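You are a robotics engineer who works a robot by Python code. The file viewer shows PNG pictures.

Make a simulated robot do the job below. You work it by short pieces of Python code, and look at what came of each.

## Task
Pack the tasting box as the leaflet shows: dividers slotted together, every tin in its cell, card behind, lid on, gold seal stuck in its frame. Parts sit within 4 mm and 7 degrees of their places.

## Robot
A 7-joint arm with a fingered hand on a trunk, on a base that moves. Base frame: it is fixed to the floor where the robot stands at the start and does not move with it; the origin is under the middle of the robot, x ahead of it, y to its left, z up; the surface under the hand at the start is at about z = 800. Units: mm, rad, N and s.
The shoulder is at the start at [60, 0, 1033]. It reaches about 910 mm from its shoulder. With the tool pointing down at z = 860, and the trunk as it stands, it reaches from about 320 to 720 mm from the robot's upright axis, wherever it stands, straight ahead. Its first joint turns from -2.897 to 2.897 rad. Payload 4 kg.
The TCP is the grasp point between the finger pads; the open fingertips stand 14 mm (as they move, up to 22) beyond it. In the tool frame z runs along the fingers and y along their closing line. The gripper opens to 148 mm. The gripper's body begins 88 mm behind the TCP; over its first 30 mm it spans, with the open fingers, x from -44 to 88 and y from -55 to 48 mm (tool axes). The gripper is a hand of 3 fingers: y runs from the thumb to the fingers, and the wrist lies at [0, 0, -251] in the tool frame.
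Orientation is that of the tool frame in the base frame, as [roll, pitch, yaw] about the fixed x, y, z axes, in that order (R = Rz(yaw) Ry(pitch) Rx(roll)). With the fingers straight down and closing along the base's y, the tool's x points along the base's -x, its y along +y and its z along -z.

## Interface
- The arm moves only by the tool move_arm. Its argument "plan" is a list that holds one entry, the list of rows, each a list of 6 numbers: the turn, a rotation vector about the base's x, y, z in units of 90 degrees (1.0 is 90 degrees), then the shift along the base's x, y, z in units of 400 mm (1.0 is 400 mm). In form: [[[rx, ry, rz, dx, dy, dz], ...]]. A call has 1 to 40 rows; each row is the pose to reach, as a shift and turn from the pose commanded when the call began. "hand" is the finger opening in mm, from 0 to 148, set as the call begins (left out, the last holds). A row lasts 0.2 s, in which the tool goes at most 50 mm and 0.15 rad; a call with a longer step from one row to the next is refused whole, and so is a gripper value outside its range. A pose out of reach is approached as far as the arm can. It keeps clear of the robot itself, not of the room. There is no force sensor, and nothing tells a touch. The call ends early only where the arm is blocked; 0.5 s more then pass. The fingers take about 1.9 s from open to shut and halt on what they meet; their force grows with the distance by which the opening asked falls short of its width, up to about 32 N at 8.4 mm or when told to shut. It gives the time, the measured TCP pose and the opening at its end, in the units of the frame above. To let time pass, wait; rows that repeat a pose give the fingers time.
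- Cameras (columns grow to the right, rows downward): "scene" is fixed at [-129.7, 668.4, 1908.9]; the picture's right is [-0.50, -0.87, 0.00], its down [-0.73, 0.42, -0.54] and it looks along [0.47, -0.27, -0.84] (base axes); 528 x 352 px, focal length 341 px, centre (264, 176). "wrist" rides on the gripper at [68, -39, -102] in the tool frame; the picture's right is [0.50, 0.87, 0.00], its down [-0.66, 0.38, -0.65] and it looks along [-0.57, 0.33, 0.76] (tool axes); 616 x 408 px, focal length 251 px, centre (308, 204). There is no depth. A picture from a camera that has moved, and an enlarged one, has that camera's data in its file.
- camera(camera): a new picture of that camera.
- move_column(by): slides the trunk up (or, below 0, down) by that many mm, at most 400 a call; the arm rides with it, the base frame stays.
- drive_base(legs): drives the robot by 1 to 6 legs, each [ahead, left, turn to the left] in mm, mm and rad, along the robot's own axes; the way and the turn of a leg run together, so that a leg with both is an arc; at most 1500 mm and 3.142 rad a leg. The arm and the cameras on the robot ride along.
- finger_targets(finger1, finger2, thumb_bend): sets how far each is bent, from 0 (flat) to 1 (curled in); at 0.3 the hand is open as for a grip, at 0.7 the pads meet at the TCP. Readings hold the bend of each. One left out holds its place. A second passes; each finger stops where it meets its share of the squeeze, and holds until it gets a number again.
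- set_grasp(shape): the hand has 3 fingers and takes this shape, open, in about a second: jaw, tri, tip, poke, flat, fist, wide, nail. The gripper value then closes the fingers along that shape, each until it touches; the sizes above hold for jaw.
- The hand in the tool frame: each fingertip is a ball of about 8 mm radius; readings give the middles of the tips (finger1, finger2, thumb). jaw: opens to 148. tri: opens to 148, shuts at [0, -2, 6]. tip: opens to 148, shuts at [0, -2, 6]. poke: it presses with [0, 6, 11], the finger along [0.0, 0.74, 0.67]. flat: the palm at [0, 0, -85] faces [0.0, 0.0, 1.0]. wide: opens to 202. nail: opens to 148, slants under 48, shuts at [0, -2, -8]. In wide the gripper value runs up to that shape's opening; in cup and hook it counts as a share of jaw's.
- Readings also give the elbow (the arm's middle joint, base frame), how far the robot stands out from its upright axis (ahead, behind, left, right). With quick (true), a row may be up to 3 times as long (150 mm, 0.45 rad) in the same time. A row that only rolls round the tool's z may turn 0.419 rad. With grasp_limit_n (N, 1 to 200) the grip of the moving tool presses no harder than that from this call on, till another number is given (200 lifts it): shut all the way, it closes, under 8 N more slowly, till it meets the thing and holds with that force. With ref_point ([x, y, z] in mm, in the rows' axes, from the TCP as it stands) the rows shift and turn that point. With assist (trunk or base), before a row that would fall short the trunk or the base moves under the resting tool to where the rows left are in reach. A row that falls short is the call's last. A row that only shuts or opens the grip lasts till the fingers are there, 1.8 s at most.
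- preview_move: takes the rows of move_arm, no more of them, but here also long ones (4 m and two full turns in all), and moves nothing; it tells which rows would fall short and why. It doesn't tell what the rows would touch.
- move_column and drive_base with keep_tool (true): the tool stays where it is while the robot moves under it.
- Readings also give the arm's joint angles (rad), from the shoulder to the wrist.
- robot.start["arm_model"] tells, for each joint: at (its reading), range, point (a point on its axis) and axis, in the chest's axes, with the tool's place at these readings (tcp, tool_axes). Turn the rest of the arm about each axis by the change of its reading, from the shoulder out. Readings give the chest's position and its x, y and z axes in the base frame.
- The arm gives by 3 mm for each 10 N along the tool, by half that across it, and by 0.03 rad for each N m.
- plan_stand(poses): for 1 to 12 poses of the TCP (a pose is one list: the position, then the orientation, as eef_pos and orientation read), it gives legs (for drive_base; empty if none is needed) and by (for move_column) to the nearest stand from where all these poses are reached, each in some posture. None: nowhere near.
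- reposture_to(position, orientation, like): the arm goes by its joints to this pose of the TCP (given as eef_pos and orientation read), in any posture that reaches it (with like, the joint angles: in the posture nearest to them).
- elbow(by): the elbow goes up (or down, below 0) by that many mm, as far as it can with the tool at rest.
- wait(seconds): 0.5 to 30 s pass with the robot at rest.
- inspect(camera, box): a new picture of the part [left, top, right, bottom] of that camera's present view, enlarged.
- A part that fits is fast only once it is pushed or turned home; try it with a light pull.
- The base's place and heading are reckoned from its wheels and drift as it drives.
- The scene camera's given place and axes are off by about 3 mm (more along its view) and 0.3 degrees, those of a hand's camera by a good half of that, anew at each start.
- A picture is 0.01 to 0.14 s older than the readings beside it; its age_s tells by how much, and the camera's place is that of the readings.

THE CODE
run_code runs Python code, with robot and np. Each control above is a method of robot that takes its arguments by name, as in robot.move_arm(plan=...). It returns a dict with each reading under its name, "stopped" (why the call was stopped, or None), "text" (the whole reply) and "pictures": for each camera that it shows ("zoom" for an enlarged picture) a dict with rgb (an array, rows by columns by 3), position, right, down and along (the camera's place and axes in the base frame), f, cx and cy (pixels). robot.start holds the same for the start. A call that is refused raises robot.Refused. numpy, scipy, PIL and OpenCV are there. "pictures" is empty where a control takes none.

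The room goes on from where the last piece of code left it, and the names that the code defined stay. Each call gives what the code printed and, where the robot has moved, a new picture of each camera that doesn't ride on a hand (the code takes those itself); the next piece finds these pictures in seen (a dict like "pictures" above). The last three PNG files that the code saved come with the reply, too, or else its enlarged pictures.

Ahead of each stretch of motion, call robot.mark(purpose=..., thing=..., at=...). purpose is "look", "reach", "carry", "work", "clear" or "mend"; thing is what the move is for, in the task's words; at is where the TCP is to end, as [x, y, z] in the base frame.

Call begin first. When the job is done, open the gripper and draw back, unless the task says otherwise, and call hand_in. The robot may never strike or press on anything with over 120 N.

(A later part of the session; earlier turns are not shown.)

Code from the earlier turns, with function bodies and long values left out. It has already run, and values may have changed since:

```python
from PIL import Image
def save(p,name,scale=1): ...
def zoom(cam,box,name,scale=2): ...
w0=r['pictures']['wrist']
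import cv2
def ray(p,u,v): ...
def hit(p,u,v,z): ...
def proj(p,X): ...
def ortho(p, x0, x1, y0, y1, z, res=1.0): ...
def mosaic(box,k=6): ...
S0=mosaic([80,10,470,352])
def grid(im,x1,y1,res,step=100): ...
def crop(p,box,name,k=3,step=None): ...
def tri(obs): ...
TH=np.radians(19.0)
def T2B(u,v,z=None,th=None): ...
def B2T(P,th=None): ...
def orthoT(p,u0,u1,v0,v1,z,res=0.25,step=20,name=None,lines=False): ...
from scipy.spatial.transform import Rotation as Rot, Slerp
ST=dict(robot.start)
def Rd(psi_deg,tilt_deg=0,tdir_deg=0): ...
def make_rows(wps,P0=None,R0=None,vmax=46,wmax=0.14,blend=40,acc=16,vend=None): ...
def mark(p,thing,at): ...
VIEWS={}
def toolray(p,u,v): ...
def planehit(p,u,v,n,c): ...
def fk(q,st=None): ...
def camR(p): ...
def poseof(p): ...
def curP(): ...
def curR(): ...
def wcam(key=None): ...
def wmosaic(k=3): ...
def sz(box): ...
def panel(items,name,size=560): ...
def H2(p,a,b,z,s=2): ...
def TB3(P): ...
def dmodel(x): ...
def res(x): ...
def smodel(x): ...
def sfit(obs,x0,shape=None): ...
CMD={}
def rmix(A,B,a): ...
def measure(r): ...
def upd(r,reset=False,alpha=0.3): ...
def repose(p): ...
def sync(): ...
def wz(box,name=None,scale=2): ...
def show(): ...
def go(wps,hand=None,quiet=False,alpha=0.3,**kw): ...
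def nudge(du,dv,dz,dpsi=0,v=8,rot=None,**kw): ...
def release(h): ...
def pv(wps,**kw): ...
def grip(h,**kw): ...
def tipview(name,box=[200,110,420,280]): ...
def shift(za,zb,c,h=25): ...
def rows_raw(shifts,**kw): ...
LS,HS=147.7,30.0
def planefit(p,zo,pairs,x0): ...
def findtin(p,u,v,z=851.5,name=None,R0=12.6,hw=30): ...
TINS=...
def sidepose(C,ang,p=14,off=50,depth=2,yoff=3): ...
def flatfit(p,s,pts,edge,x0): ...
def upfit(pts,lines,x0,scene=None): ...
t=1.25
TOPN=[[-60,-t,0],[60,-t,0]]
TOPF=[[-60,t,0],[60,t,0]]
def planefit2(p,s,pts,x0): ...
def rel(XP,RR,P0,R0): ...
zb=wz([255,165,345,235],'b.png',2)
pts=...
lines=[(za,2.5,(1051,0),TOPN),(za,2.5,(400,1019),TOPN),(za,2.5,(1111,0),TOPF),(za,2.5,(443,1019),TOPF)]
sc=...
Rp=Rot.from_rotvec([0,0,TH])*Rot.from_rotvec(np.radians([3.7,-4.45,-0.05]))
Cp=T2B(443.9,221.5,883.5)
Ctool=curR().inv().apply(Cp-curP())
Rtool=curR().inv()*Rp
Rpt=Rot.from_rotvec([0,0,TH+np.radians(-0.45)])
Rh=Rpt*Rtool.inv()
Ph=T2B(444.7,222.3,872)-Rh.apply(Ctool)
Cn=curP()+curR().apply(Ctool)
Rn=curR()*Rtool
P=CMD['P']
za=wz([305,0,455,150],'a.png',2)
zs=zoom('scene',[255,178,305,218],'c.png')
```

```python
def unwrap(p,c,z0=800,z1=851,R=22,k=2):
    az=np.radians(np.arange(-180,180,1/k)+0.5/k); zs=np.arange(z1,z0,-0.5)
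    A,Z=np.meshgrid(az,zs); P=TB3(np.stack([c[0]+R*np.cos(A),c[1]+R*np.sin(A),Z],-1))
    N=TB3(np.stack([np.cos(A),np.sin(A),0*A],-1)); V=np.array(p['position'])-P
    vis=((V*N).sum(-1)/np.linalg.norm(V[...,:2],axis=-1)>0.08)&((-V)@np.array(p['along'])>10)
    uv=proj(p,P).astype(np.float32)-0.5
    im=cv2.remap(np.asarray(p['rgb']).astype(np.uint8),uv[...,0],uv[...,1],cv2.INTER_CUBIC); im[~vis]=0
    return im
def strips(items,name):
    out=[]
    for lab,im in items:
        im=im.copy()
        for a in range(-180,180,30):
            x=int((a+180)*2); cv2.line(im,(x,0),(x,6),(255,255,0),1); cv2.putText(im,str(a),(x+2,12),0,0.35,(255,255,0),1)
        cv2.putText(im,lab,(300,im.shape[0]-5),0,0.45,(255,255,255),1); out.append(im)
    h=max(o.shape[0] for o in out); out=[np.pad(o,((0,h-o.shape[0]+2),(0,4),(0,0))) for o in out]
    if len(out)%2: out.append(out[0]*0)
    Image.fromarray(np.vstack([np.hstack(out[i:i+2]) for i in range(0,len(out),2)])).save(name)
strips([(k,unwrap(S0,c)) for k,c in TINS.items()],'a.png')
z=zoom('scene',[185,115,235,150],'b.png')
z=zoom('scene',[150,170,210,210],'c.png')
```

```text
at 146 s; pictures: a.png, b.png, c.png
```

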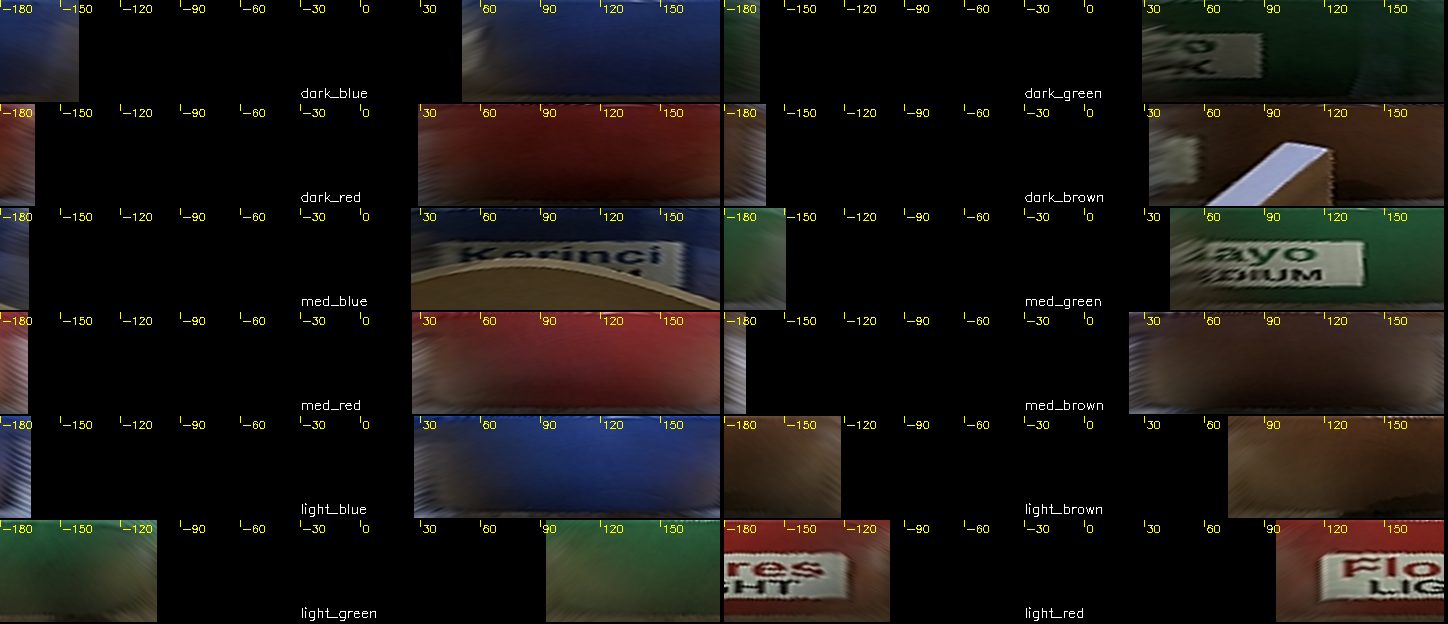

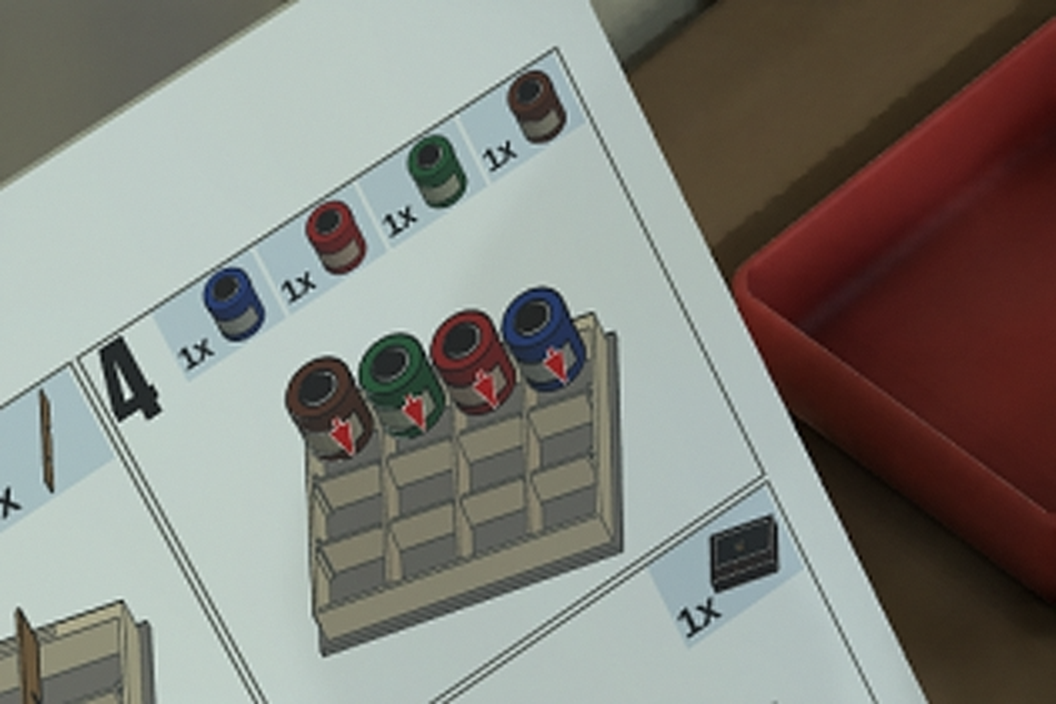

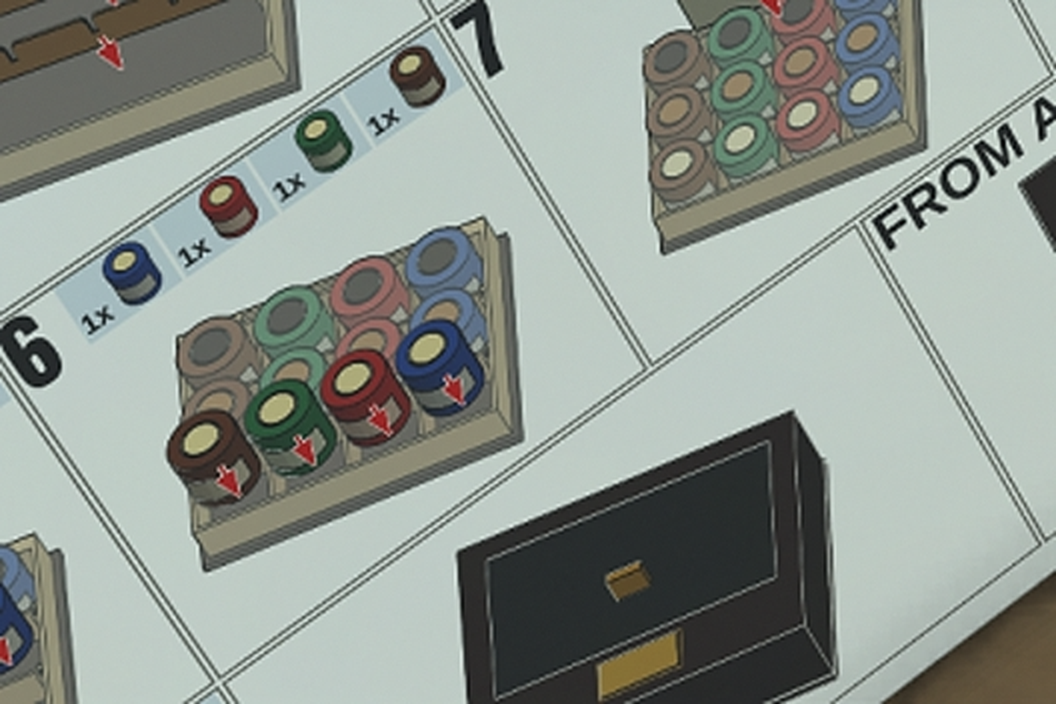

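```python
def tr(*o):
    X,e=tri([(p,a/s,b/s) for p,s,a,b in o]); return B2T(X).round(0).tolist(),e
print('badge right end',tr((VIEWS['w11'],.7,108,262),(VIEWS['w17'],.7,1200,325),(VIEWS['w23'],.7,97,375)))
crop(S0,[1250,150,1950,800],'a.png',1.6,50)
crop(w0,[0,150,330,330],'b.png',4,20)
crop(VIEWS['w19'],[400,0,1100,900],'c.png',1.2,50)
```

```text
badge right end ([252.0, -44.0, 834.0], [15.47, 24.06, 23.79])
at 146 s; pictures: a.png, b.png, c.png
```

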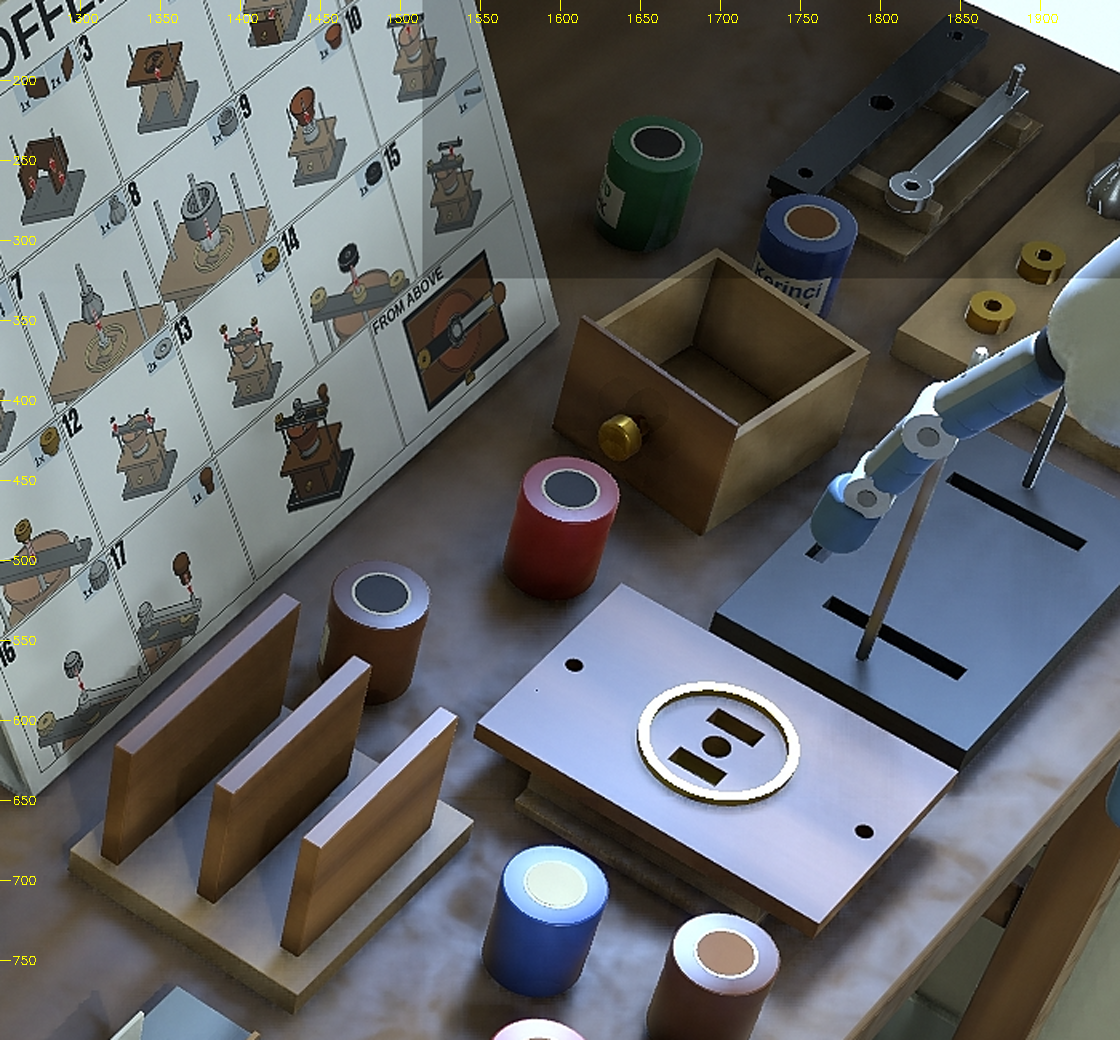

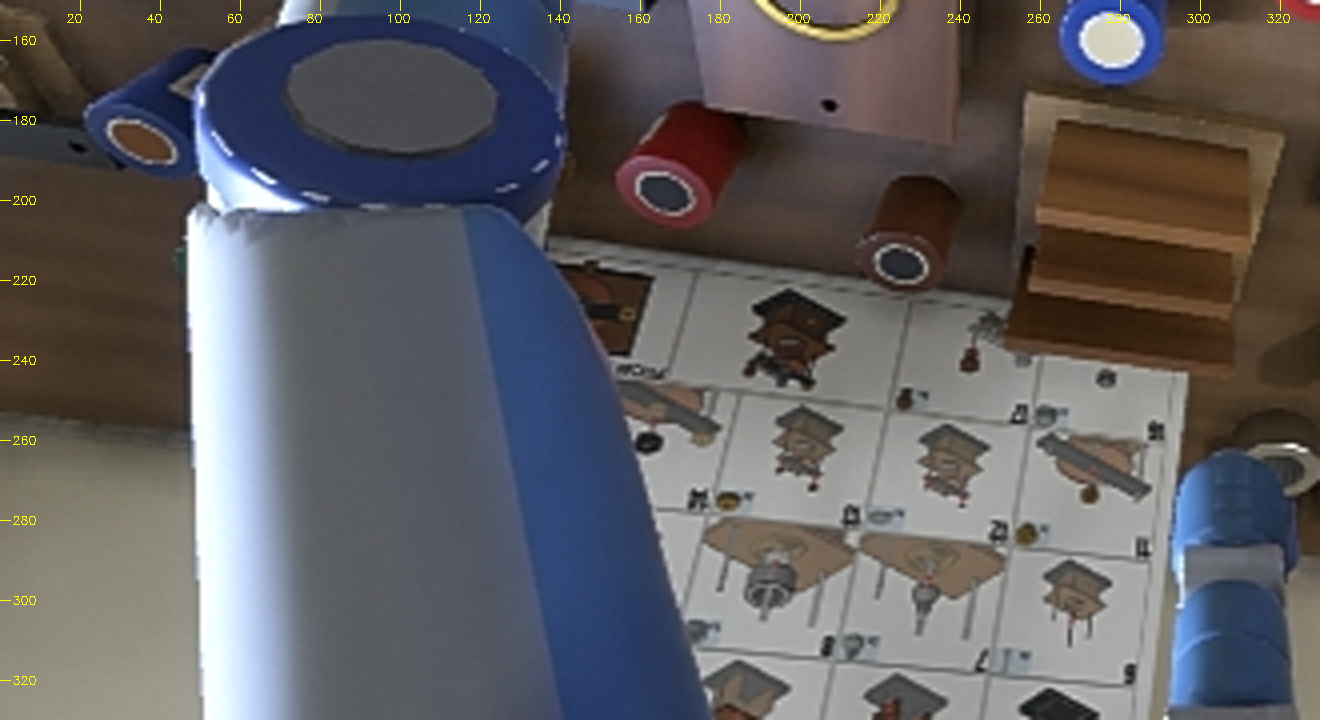

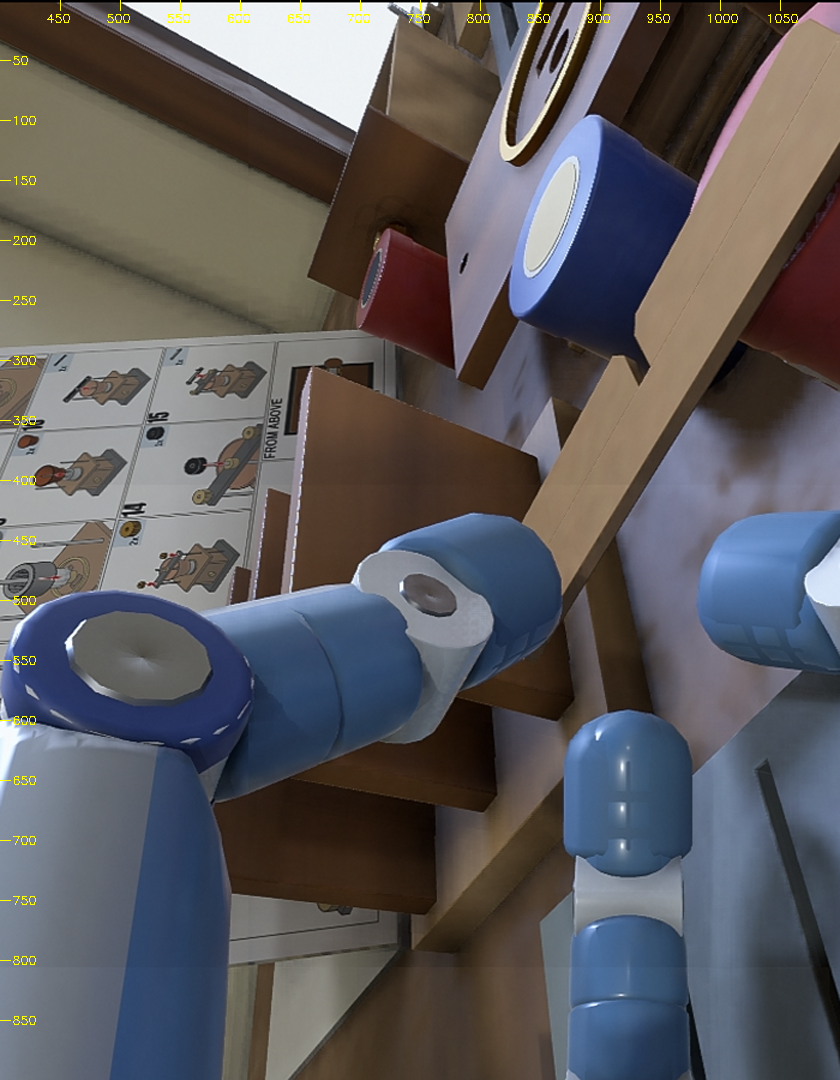

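```python
def A_(x,y): return (1250+x/1.6,150+y/1.6)
def vert(p,b,t,zb):
    B=hit(p,*b,zb); zs=np.arange(zb,1300,0.5); uv=proj(p,np.c_[np.full_like(zs,B[0]),np.full_like(zs,B[1]),zs]); e=np.linalg.norm(uv-np.array(t),axis=1)
    return B2T(B).round(0)[:2].tolist(),float(zs[e.argmin()]),round(float(e.min()),1)
print('board1 front-left',vert(S0,A_(298,955),A_(319,847),812),'front-right',vert(S0,A_(429,828),A_(457,717),812))
print('board3 front-left',vert(S0,A_(119,865),A_(132,752),812),'right top',B2T(hit(S0,*A_(298,602),892)).round(0),B2T(hit(S0,*A_(370,665),892)).round(0))
print('drawer near corner',vert(S0,A_(703,532),A_(737,427),800),'far corner',vert(S0,A_(554,428),A_(584,317),800))
print('drawer back corners',B2T(hit(S0,*A_(868,353),872)).round(0),B2T(hit(S0,*A_(717,249),872)).round(0))
print('knob',[B2T(hit(S0,*A_(618,438),z)).round(0) for z in(835,840,845)])
print('top board corners',tr((S0,1,*A_(621,584)),(w0,1,705/4,150+105/4)),tr((S0,1,*A_(476,726)),(w0,1,952/4,150+143/4)))
print('leaflet bottom',B2T(hit(S0,*A_(559,326),802)).round(0),B2T(hit(S0,*A_(33,797),802)).round(0))
s0=robot.start['pictures']['scene']
print('leaflet top left',tr((s0,3,800,155),(w0,2,578,740)),' tasting leaflet top right',tr((s0,3,628,324),(w0,2,1185,783)))
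print('tasting leaflet bottom',B2T(hit(s0,447/3,746/3,802)).round(0),B2T(hit(s0,728/3,533/3,802)).round(0))
print('rod1',vert(S0,A_(862,658),A_(980,348),815))
print('rod2 base',B2T(hit(S0,*A_(1028,487),815)).round(0))
print('black bar',[B2T(hit(S0,*A_(*q),825)).round(0) for q in[(770,180),(815,200),(940,25),(985,40)]],'crank',B2T(hit(S0,*A_(910,190),830)).round(0))
print('parts board',B2T(hit(S0,*A_(895,330),820)).round(0),'table back',B2T(hit(s0,700/3,316/3,800)).round(0))
print('plate front from scene',[B2T(hit(s0,1050/3,640/3,z)).round(0) for z in(780,820,860)])
for key in('w11','w17','w23','w10'):
    print(key,B2T(VIEWS[key]['position']).round(0))
print(tr((VIEWS['w11'],.7,108,262),(VIEWS['w17'],.7,1200,325)),tr((VIEWS['w17'],.7,1200,325),(VIEWS['w23'],.7,97,375)),tr((VIEWS['w11'],.7,108,262),(VIEWS['w23'],.7,97,375)))
```

```text
board1 front-left ([519.0, -158.0], 881.5, 1.3) front-right ([518.0, -254.0], 882.0, 0.1)
board3 front-left ([608.0, -147.0], 883.5, 1.5) right top [ 604. -256.  892.] [ 559. -246.  892.]
drawer near corner ([532.0, -506.0], 864.5, 0.2) far corner ([627.0, -519.0], 867.5, 0.6)
drawer back corners [ 510. -581.  872.] [ 603. -597.  872.]
knob [array([ 583., -495.,  835.]), array([ 581., -490.,  840.]), array([ 579., -485.,  845.])]
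top board corners ([531.0, -422.0, 827.0], [0.77, 0.77]) ([530.0, -303.0, 829.0], [0.63, 0.63])
leaflet bottom [ 665. -581.  802.] [ 667. -161.  802.]
leaflet top left ([806.0, -151.0, 1069.0], [6.4, 6.4])  tasting leaflet top right ([624.0, 282.0, 1165.0], [53.33, 53.33])
tasting leaflet bottom [662. 619. 802.] [618. 202. 802.]
rod1 ([427.0, -468.0], 992.5, 2.2)
rod2 base [ 426. -618.  815.]
black bar [array([ 635., -718.,  825.]), array([ 609., -720.,  825.]), array([ 634., -886.,  825.]), array([ 610., -891.,  825.])] crank [ 575. -752.  830.]
parts board [ 530. -667.  820.] table back [910. -50. 800.]
plate front from scene [array([226.,  46., 780.]), array([221.,  68., 820.]), array([216.,  90., 860.])]
w11 [323.  71. 959.]
w17 [413. -67. 957.]
w23 [ 432. -115.  960.]
w10 [386. 364. 937.]
([215.0, -67.0, 807.0], [0.43, 0.43]) ([342.0, -68.0, 896.0], [5.81, 5.81]) ([254.0, -27.0, 837.0], [14.34, 14.34])
at 146 s; pictures: none, as the robot has not moved
```

```python
items=[]
for k,keys in dict(dark_red=['w0'],dark_blue=['w11','w7'],med_red=['w0','w11','w23'],med_brown=['w0','w18','w23'],light_blue=['w0','w18','w23'],light_brown=['w20','w13'],light_green=['w20'],med_green=['w7']).items():
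    for key in keys:
        p=w0 if key=='w0' else VIEWS[key]
        c=TINS[k]; f=findtin(p,*c,851.5,hw=24)
        if f[3]>0.7 and np.hypot(*(f[:2]-c))<9: c=f[:2]
        items.append((k+' '+key,unwrap(p,c)))
strips(items,'a.png')
print('caster',tr((VIEWS['w11'],.7,355,141),(VIEWS['w18'],.7,975,148)))
print('base front',[B2T(hit(VIEWS['w18'],1040/.7,132/.7,z)).round(0) for z in(60,120)],[B2T(hit(VIEWS['w11'],430/.7,152/.7,z)).round(0) for z in(200,300,400)])
print('legs',B2T(hit(s0,948/3,722/3,0)).round(0),B2T(hit(s0,1157/3,478/3,0)).round(0),B2T(hit(s0,680/3,1056/3,0)).round(0))
```

```text
caster ([271.0, -41.0, 709.0], [27.44, 27.44])
base front [array([140., 281.,  60.]), array([153., 252., 120.])] [array([ 167., -227.,  200.]), array([ 188., -187.,  300.]), array([ 208., -148.,  400.])]
legs [ 368. -104.    0.] [ 361. -895.    0.] [352. 664.   0.]
at 146 s; pictures: a.png
```

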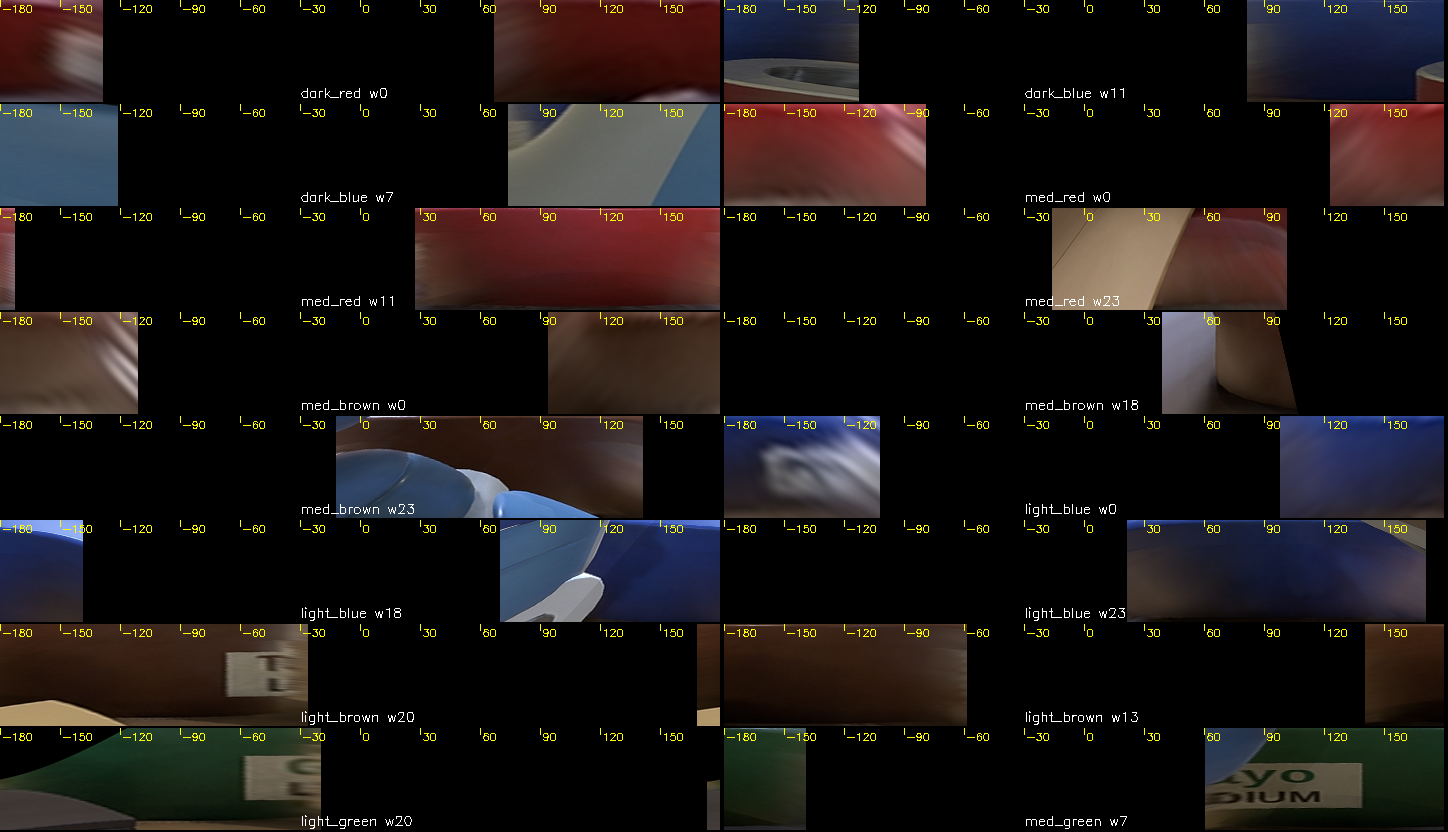

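```python
ims=[]
for key,zz in(('w18',100),('w11',100),('w17',100),('w10',100)):
    ims.append(grid(orthoT(VIEWS[key],-200,500,-400,400,zz,1.25,None),500,400,1.25,100))
Image.fromarray(np.vstack([np.hstack(ims[:2]),np.hstack(ims[2:])])).save('a.png')
zs=sz([300,180,430,352]); _=orthoT(zs,-300,500,-300,500,60,1,100,'b.png')
```

```text
at 146 s; pictures: a.png, b.png
```

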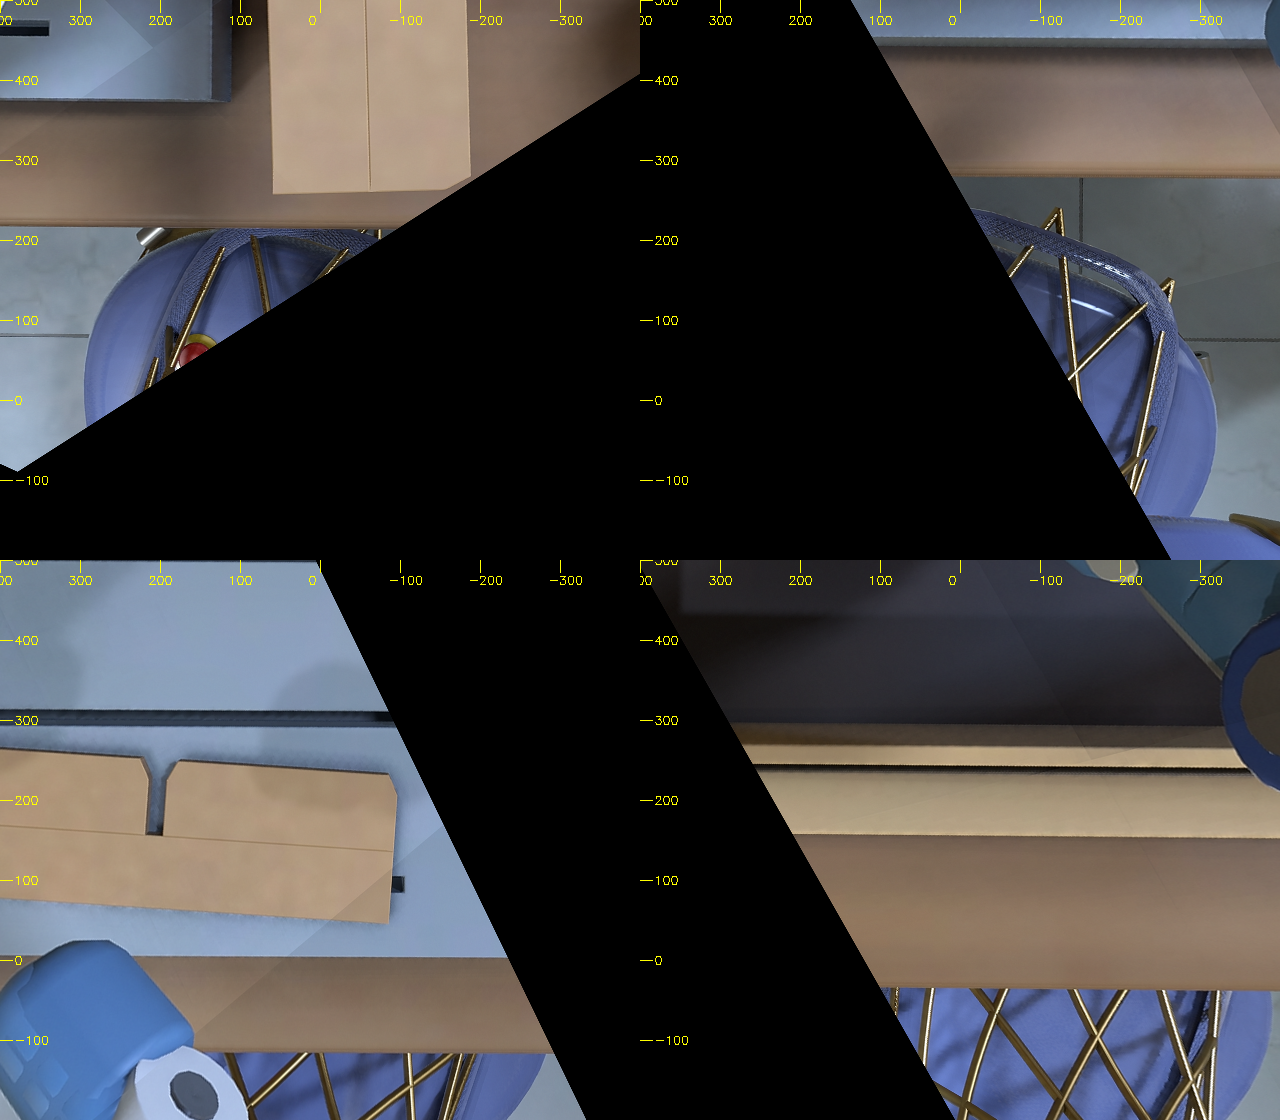

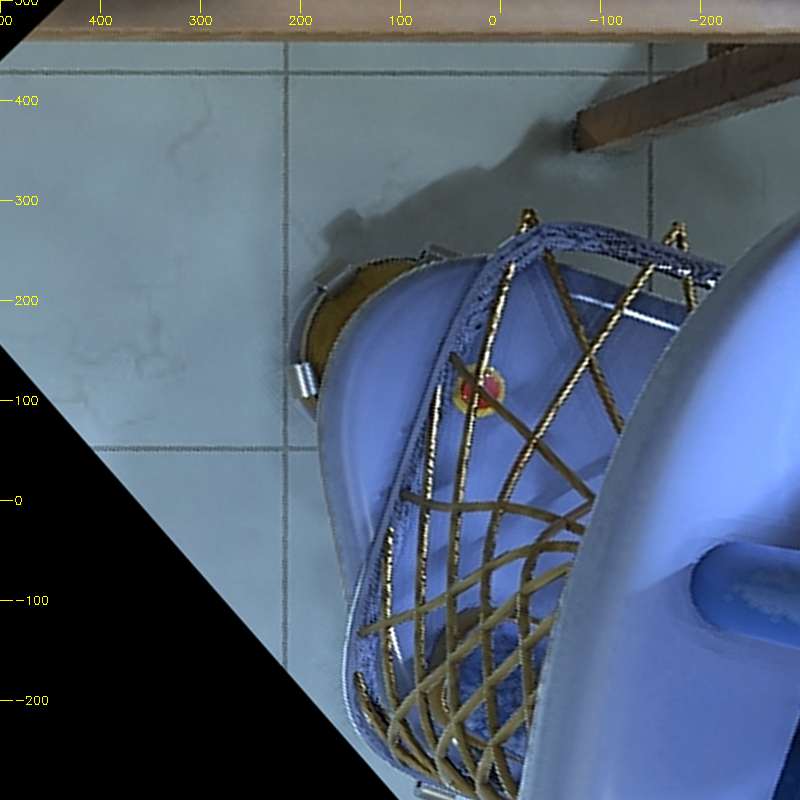

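```python
import inspect as _insp
print(TB3(curP()), CMD, ST.keys())
```

```text
[252.71126989 483.64075094 837.5155255 ] {'P': array([395.89093082, 375.20508755, 837.32725307]), 'R': Rotation.from_matrix(array([[-0.95079115, -0.30609236, -0.04799635],
                            [-0.30120453,  0.94945937, -0.08833306],
                            [ 0.07260866, -0.06952957, -0.99493398]])), 'err': array([ 0.6684438 , -0.54663627,  0.29884512])} dict_keys(['stopped', 'text', 'time', 'eef_pos', 'orientation', 'opening', 'shape', 'bend', 'fingertips', 'joint angles', 'elbow', 'trunk travel left (down, up)', 'robot x, y, heading', 'stands out', 'chest position', 'chest axes', 'pictures', 'arm_model', "joints allow a turn about the tool's z of", 'taken', '3.40 times; it has an f, cx and cy of its own', '1.70 times; it has an f, cx and cy of its own'])
at 146 s; pictures: none, as the robot has not moved
```

```python
print(B2T(curP()))
mark('clear','short divider',T2B(497,225,890))
release(12)
r=nudge(0,0,55,v=20)
print(B2T(curP()))
p=sz([225,150,313,215]) if False else None
print(proj(seen['scene'],T2B(445,272,838)))
```

```text
[496.89817649 225.52951937 837.5155255 ]
t 148.4 T [496.3 225.1 892.2] err [-0.2 -1.  -0.1] psi 88.80 zaxisT [-0.071  -0.0682 -0.9951] open 12.6 q [-0.471, 0.721, 0.579, 1.47, -0.415, 1.176, -0.742] stop None
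[496.2837287  225.09944565 892.21420037]
[264.51716557 212.51850872]
at 148 s; pictures: scene
```

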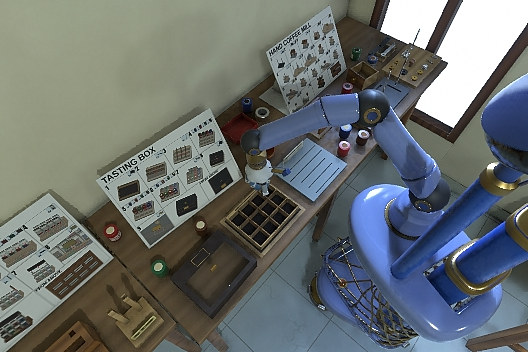

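```python
zoom('scene',[220,180,308,262],'a.png',2)
w=wmosaic(); save(w,'b.png',1)
zoom('scene',[95,105,245,250],'c.png',2)
```

```text
at 148 s; pictures: a.png, b.png, c.png
```

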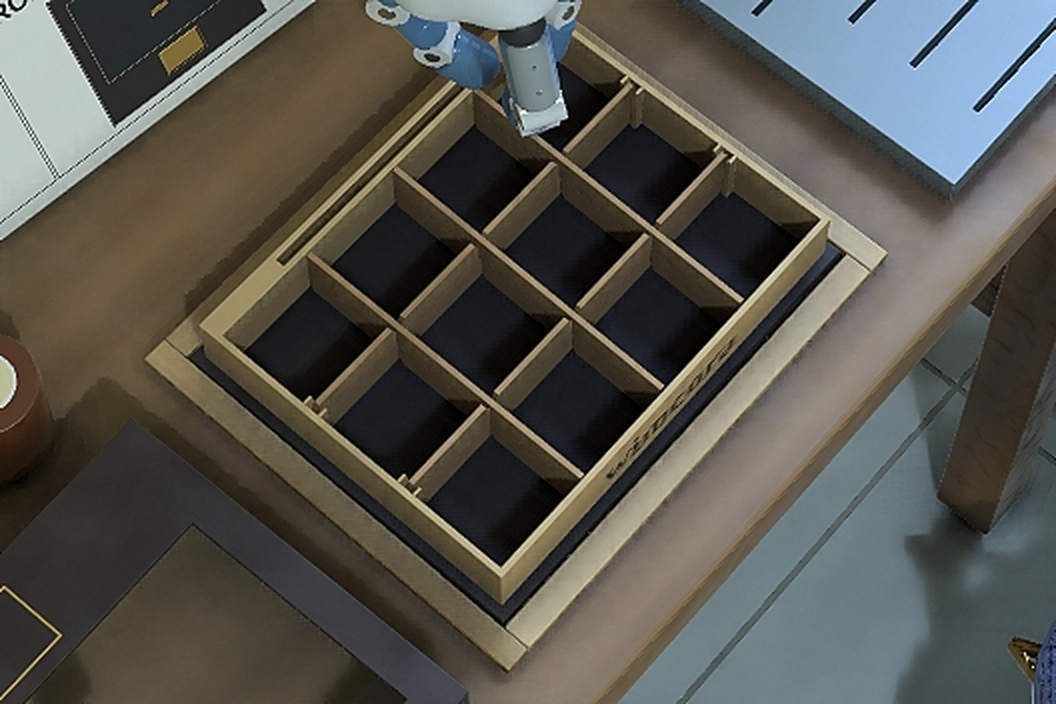

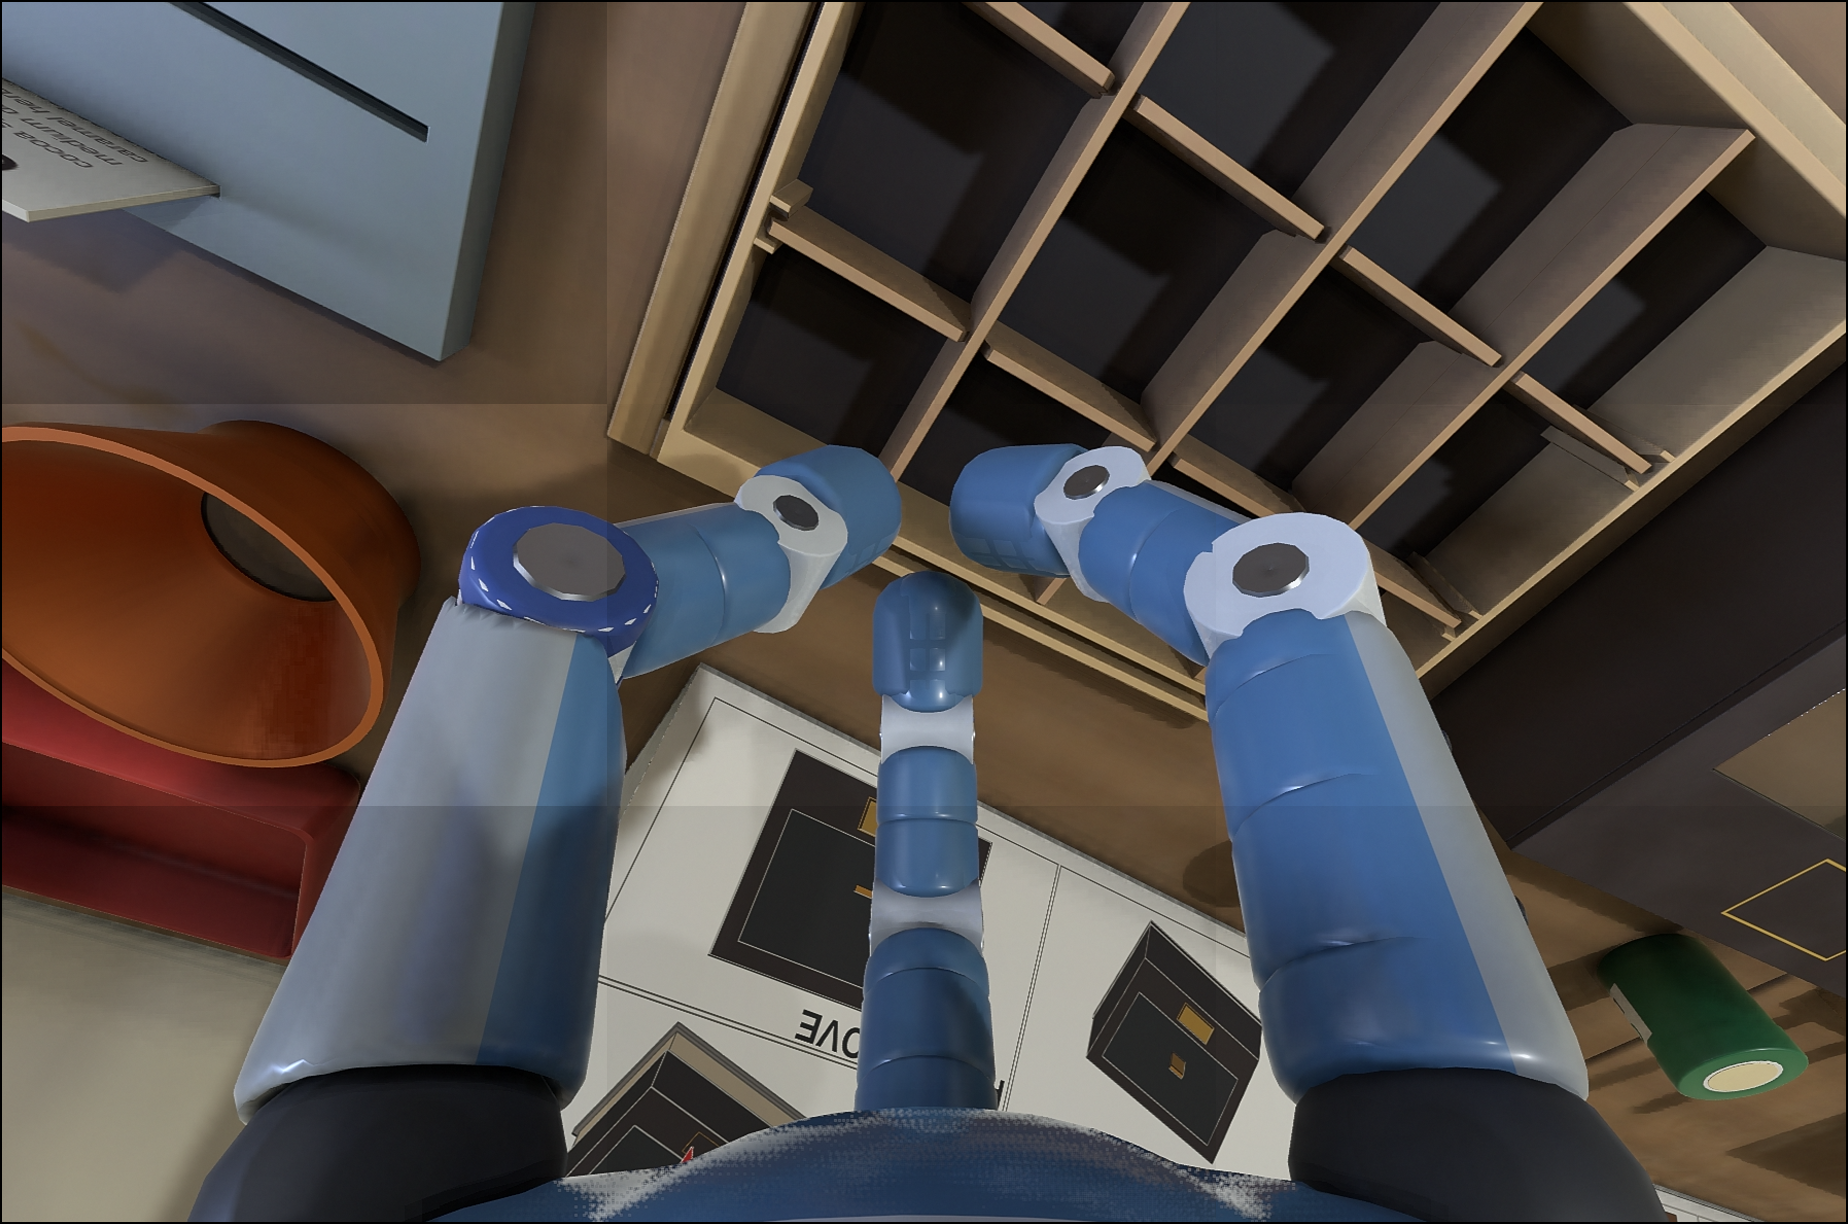

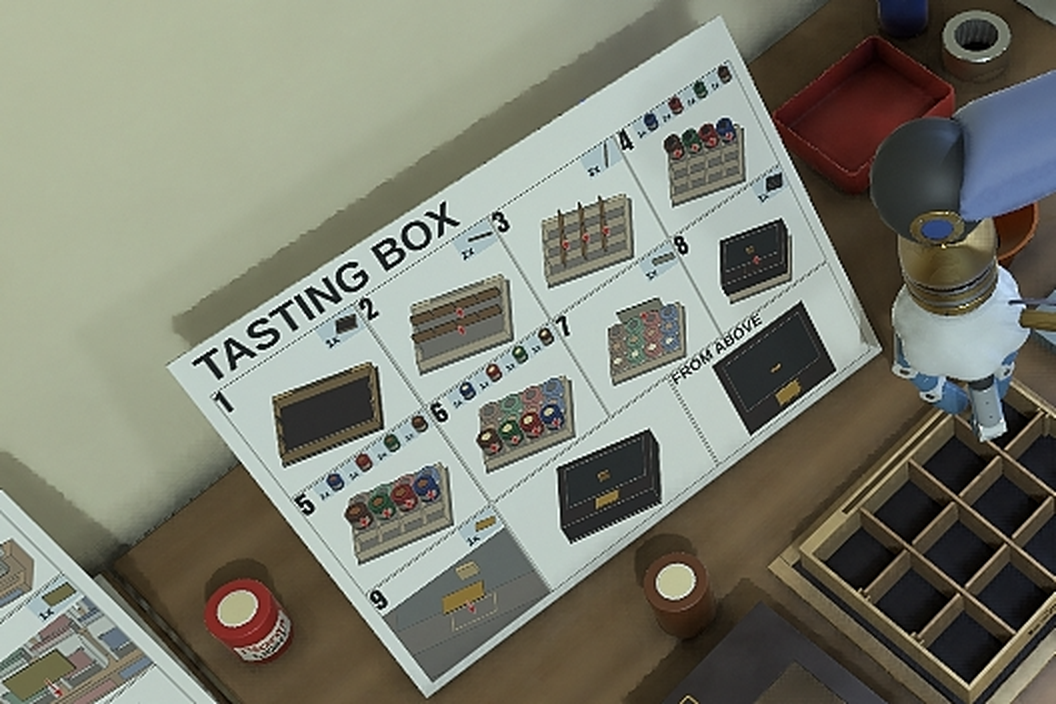

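```python
S1=mosaic([0,0,528,352])
orthoT(S1,280,940,-1000,-100,802,0.6,50,'a.png')
orthoT(S1,280,940,-200,800,802,0.6,50,'b.png')
orthoT(S1,280,940,600,1400,802,0.6,50,'c.png')
```

```text
at 148 s; pictures: a.png, b.png, c.png
```

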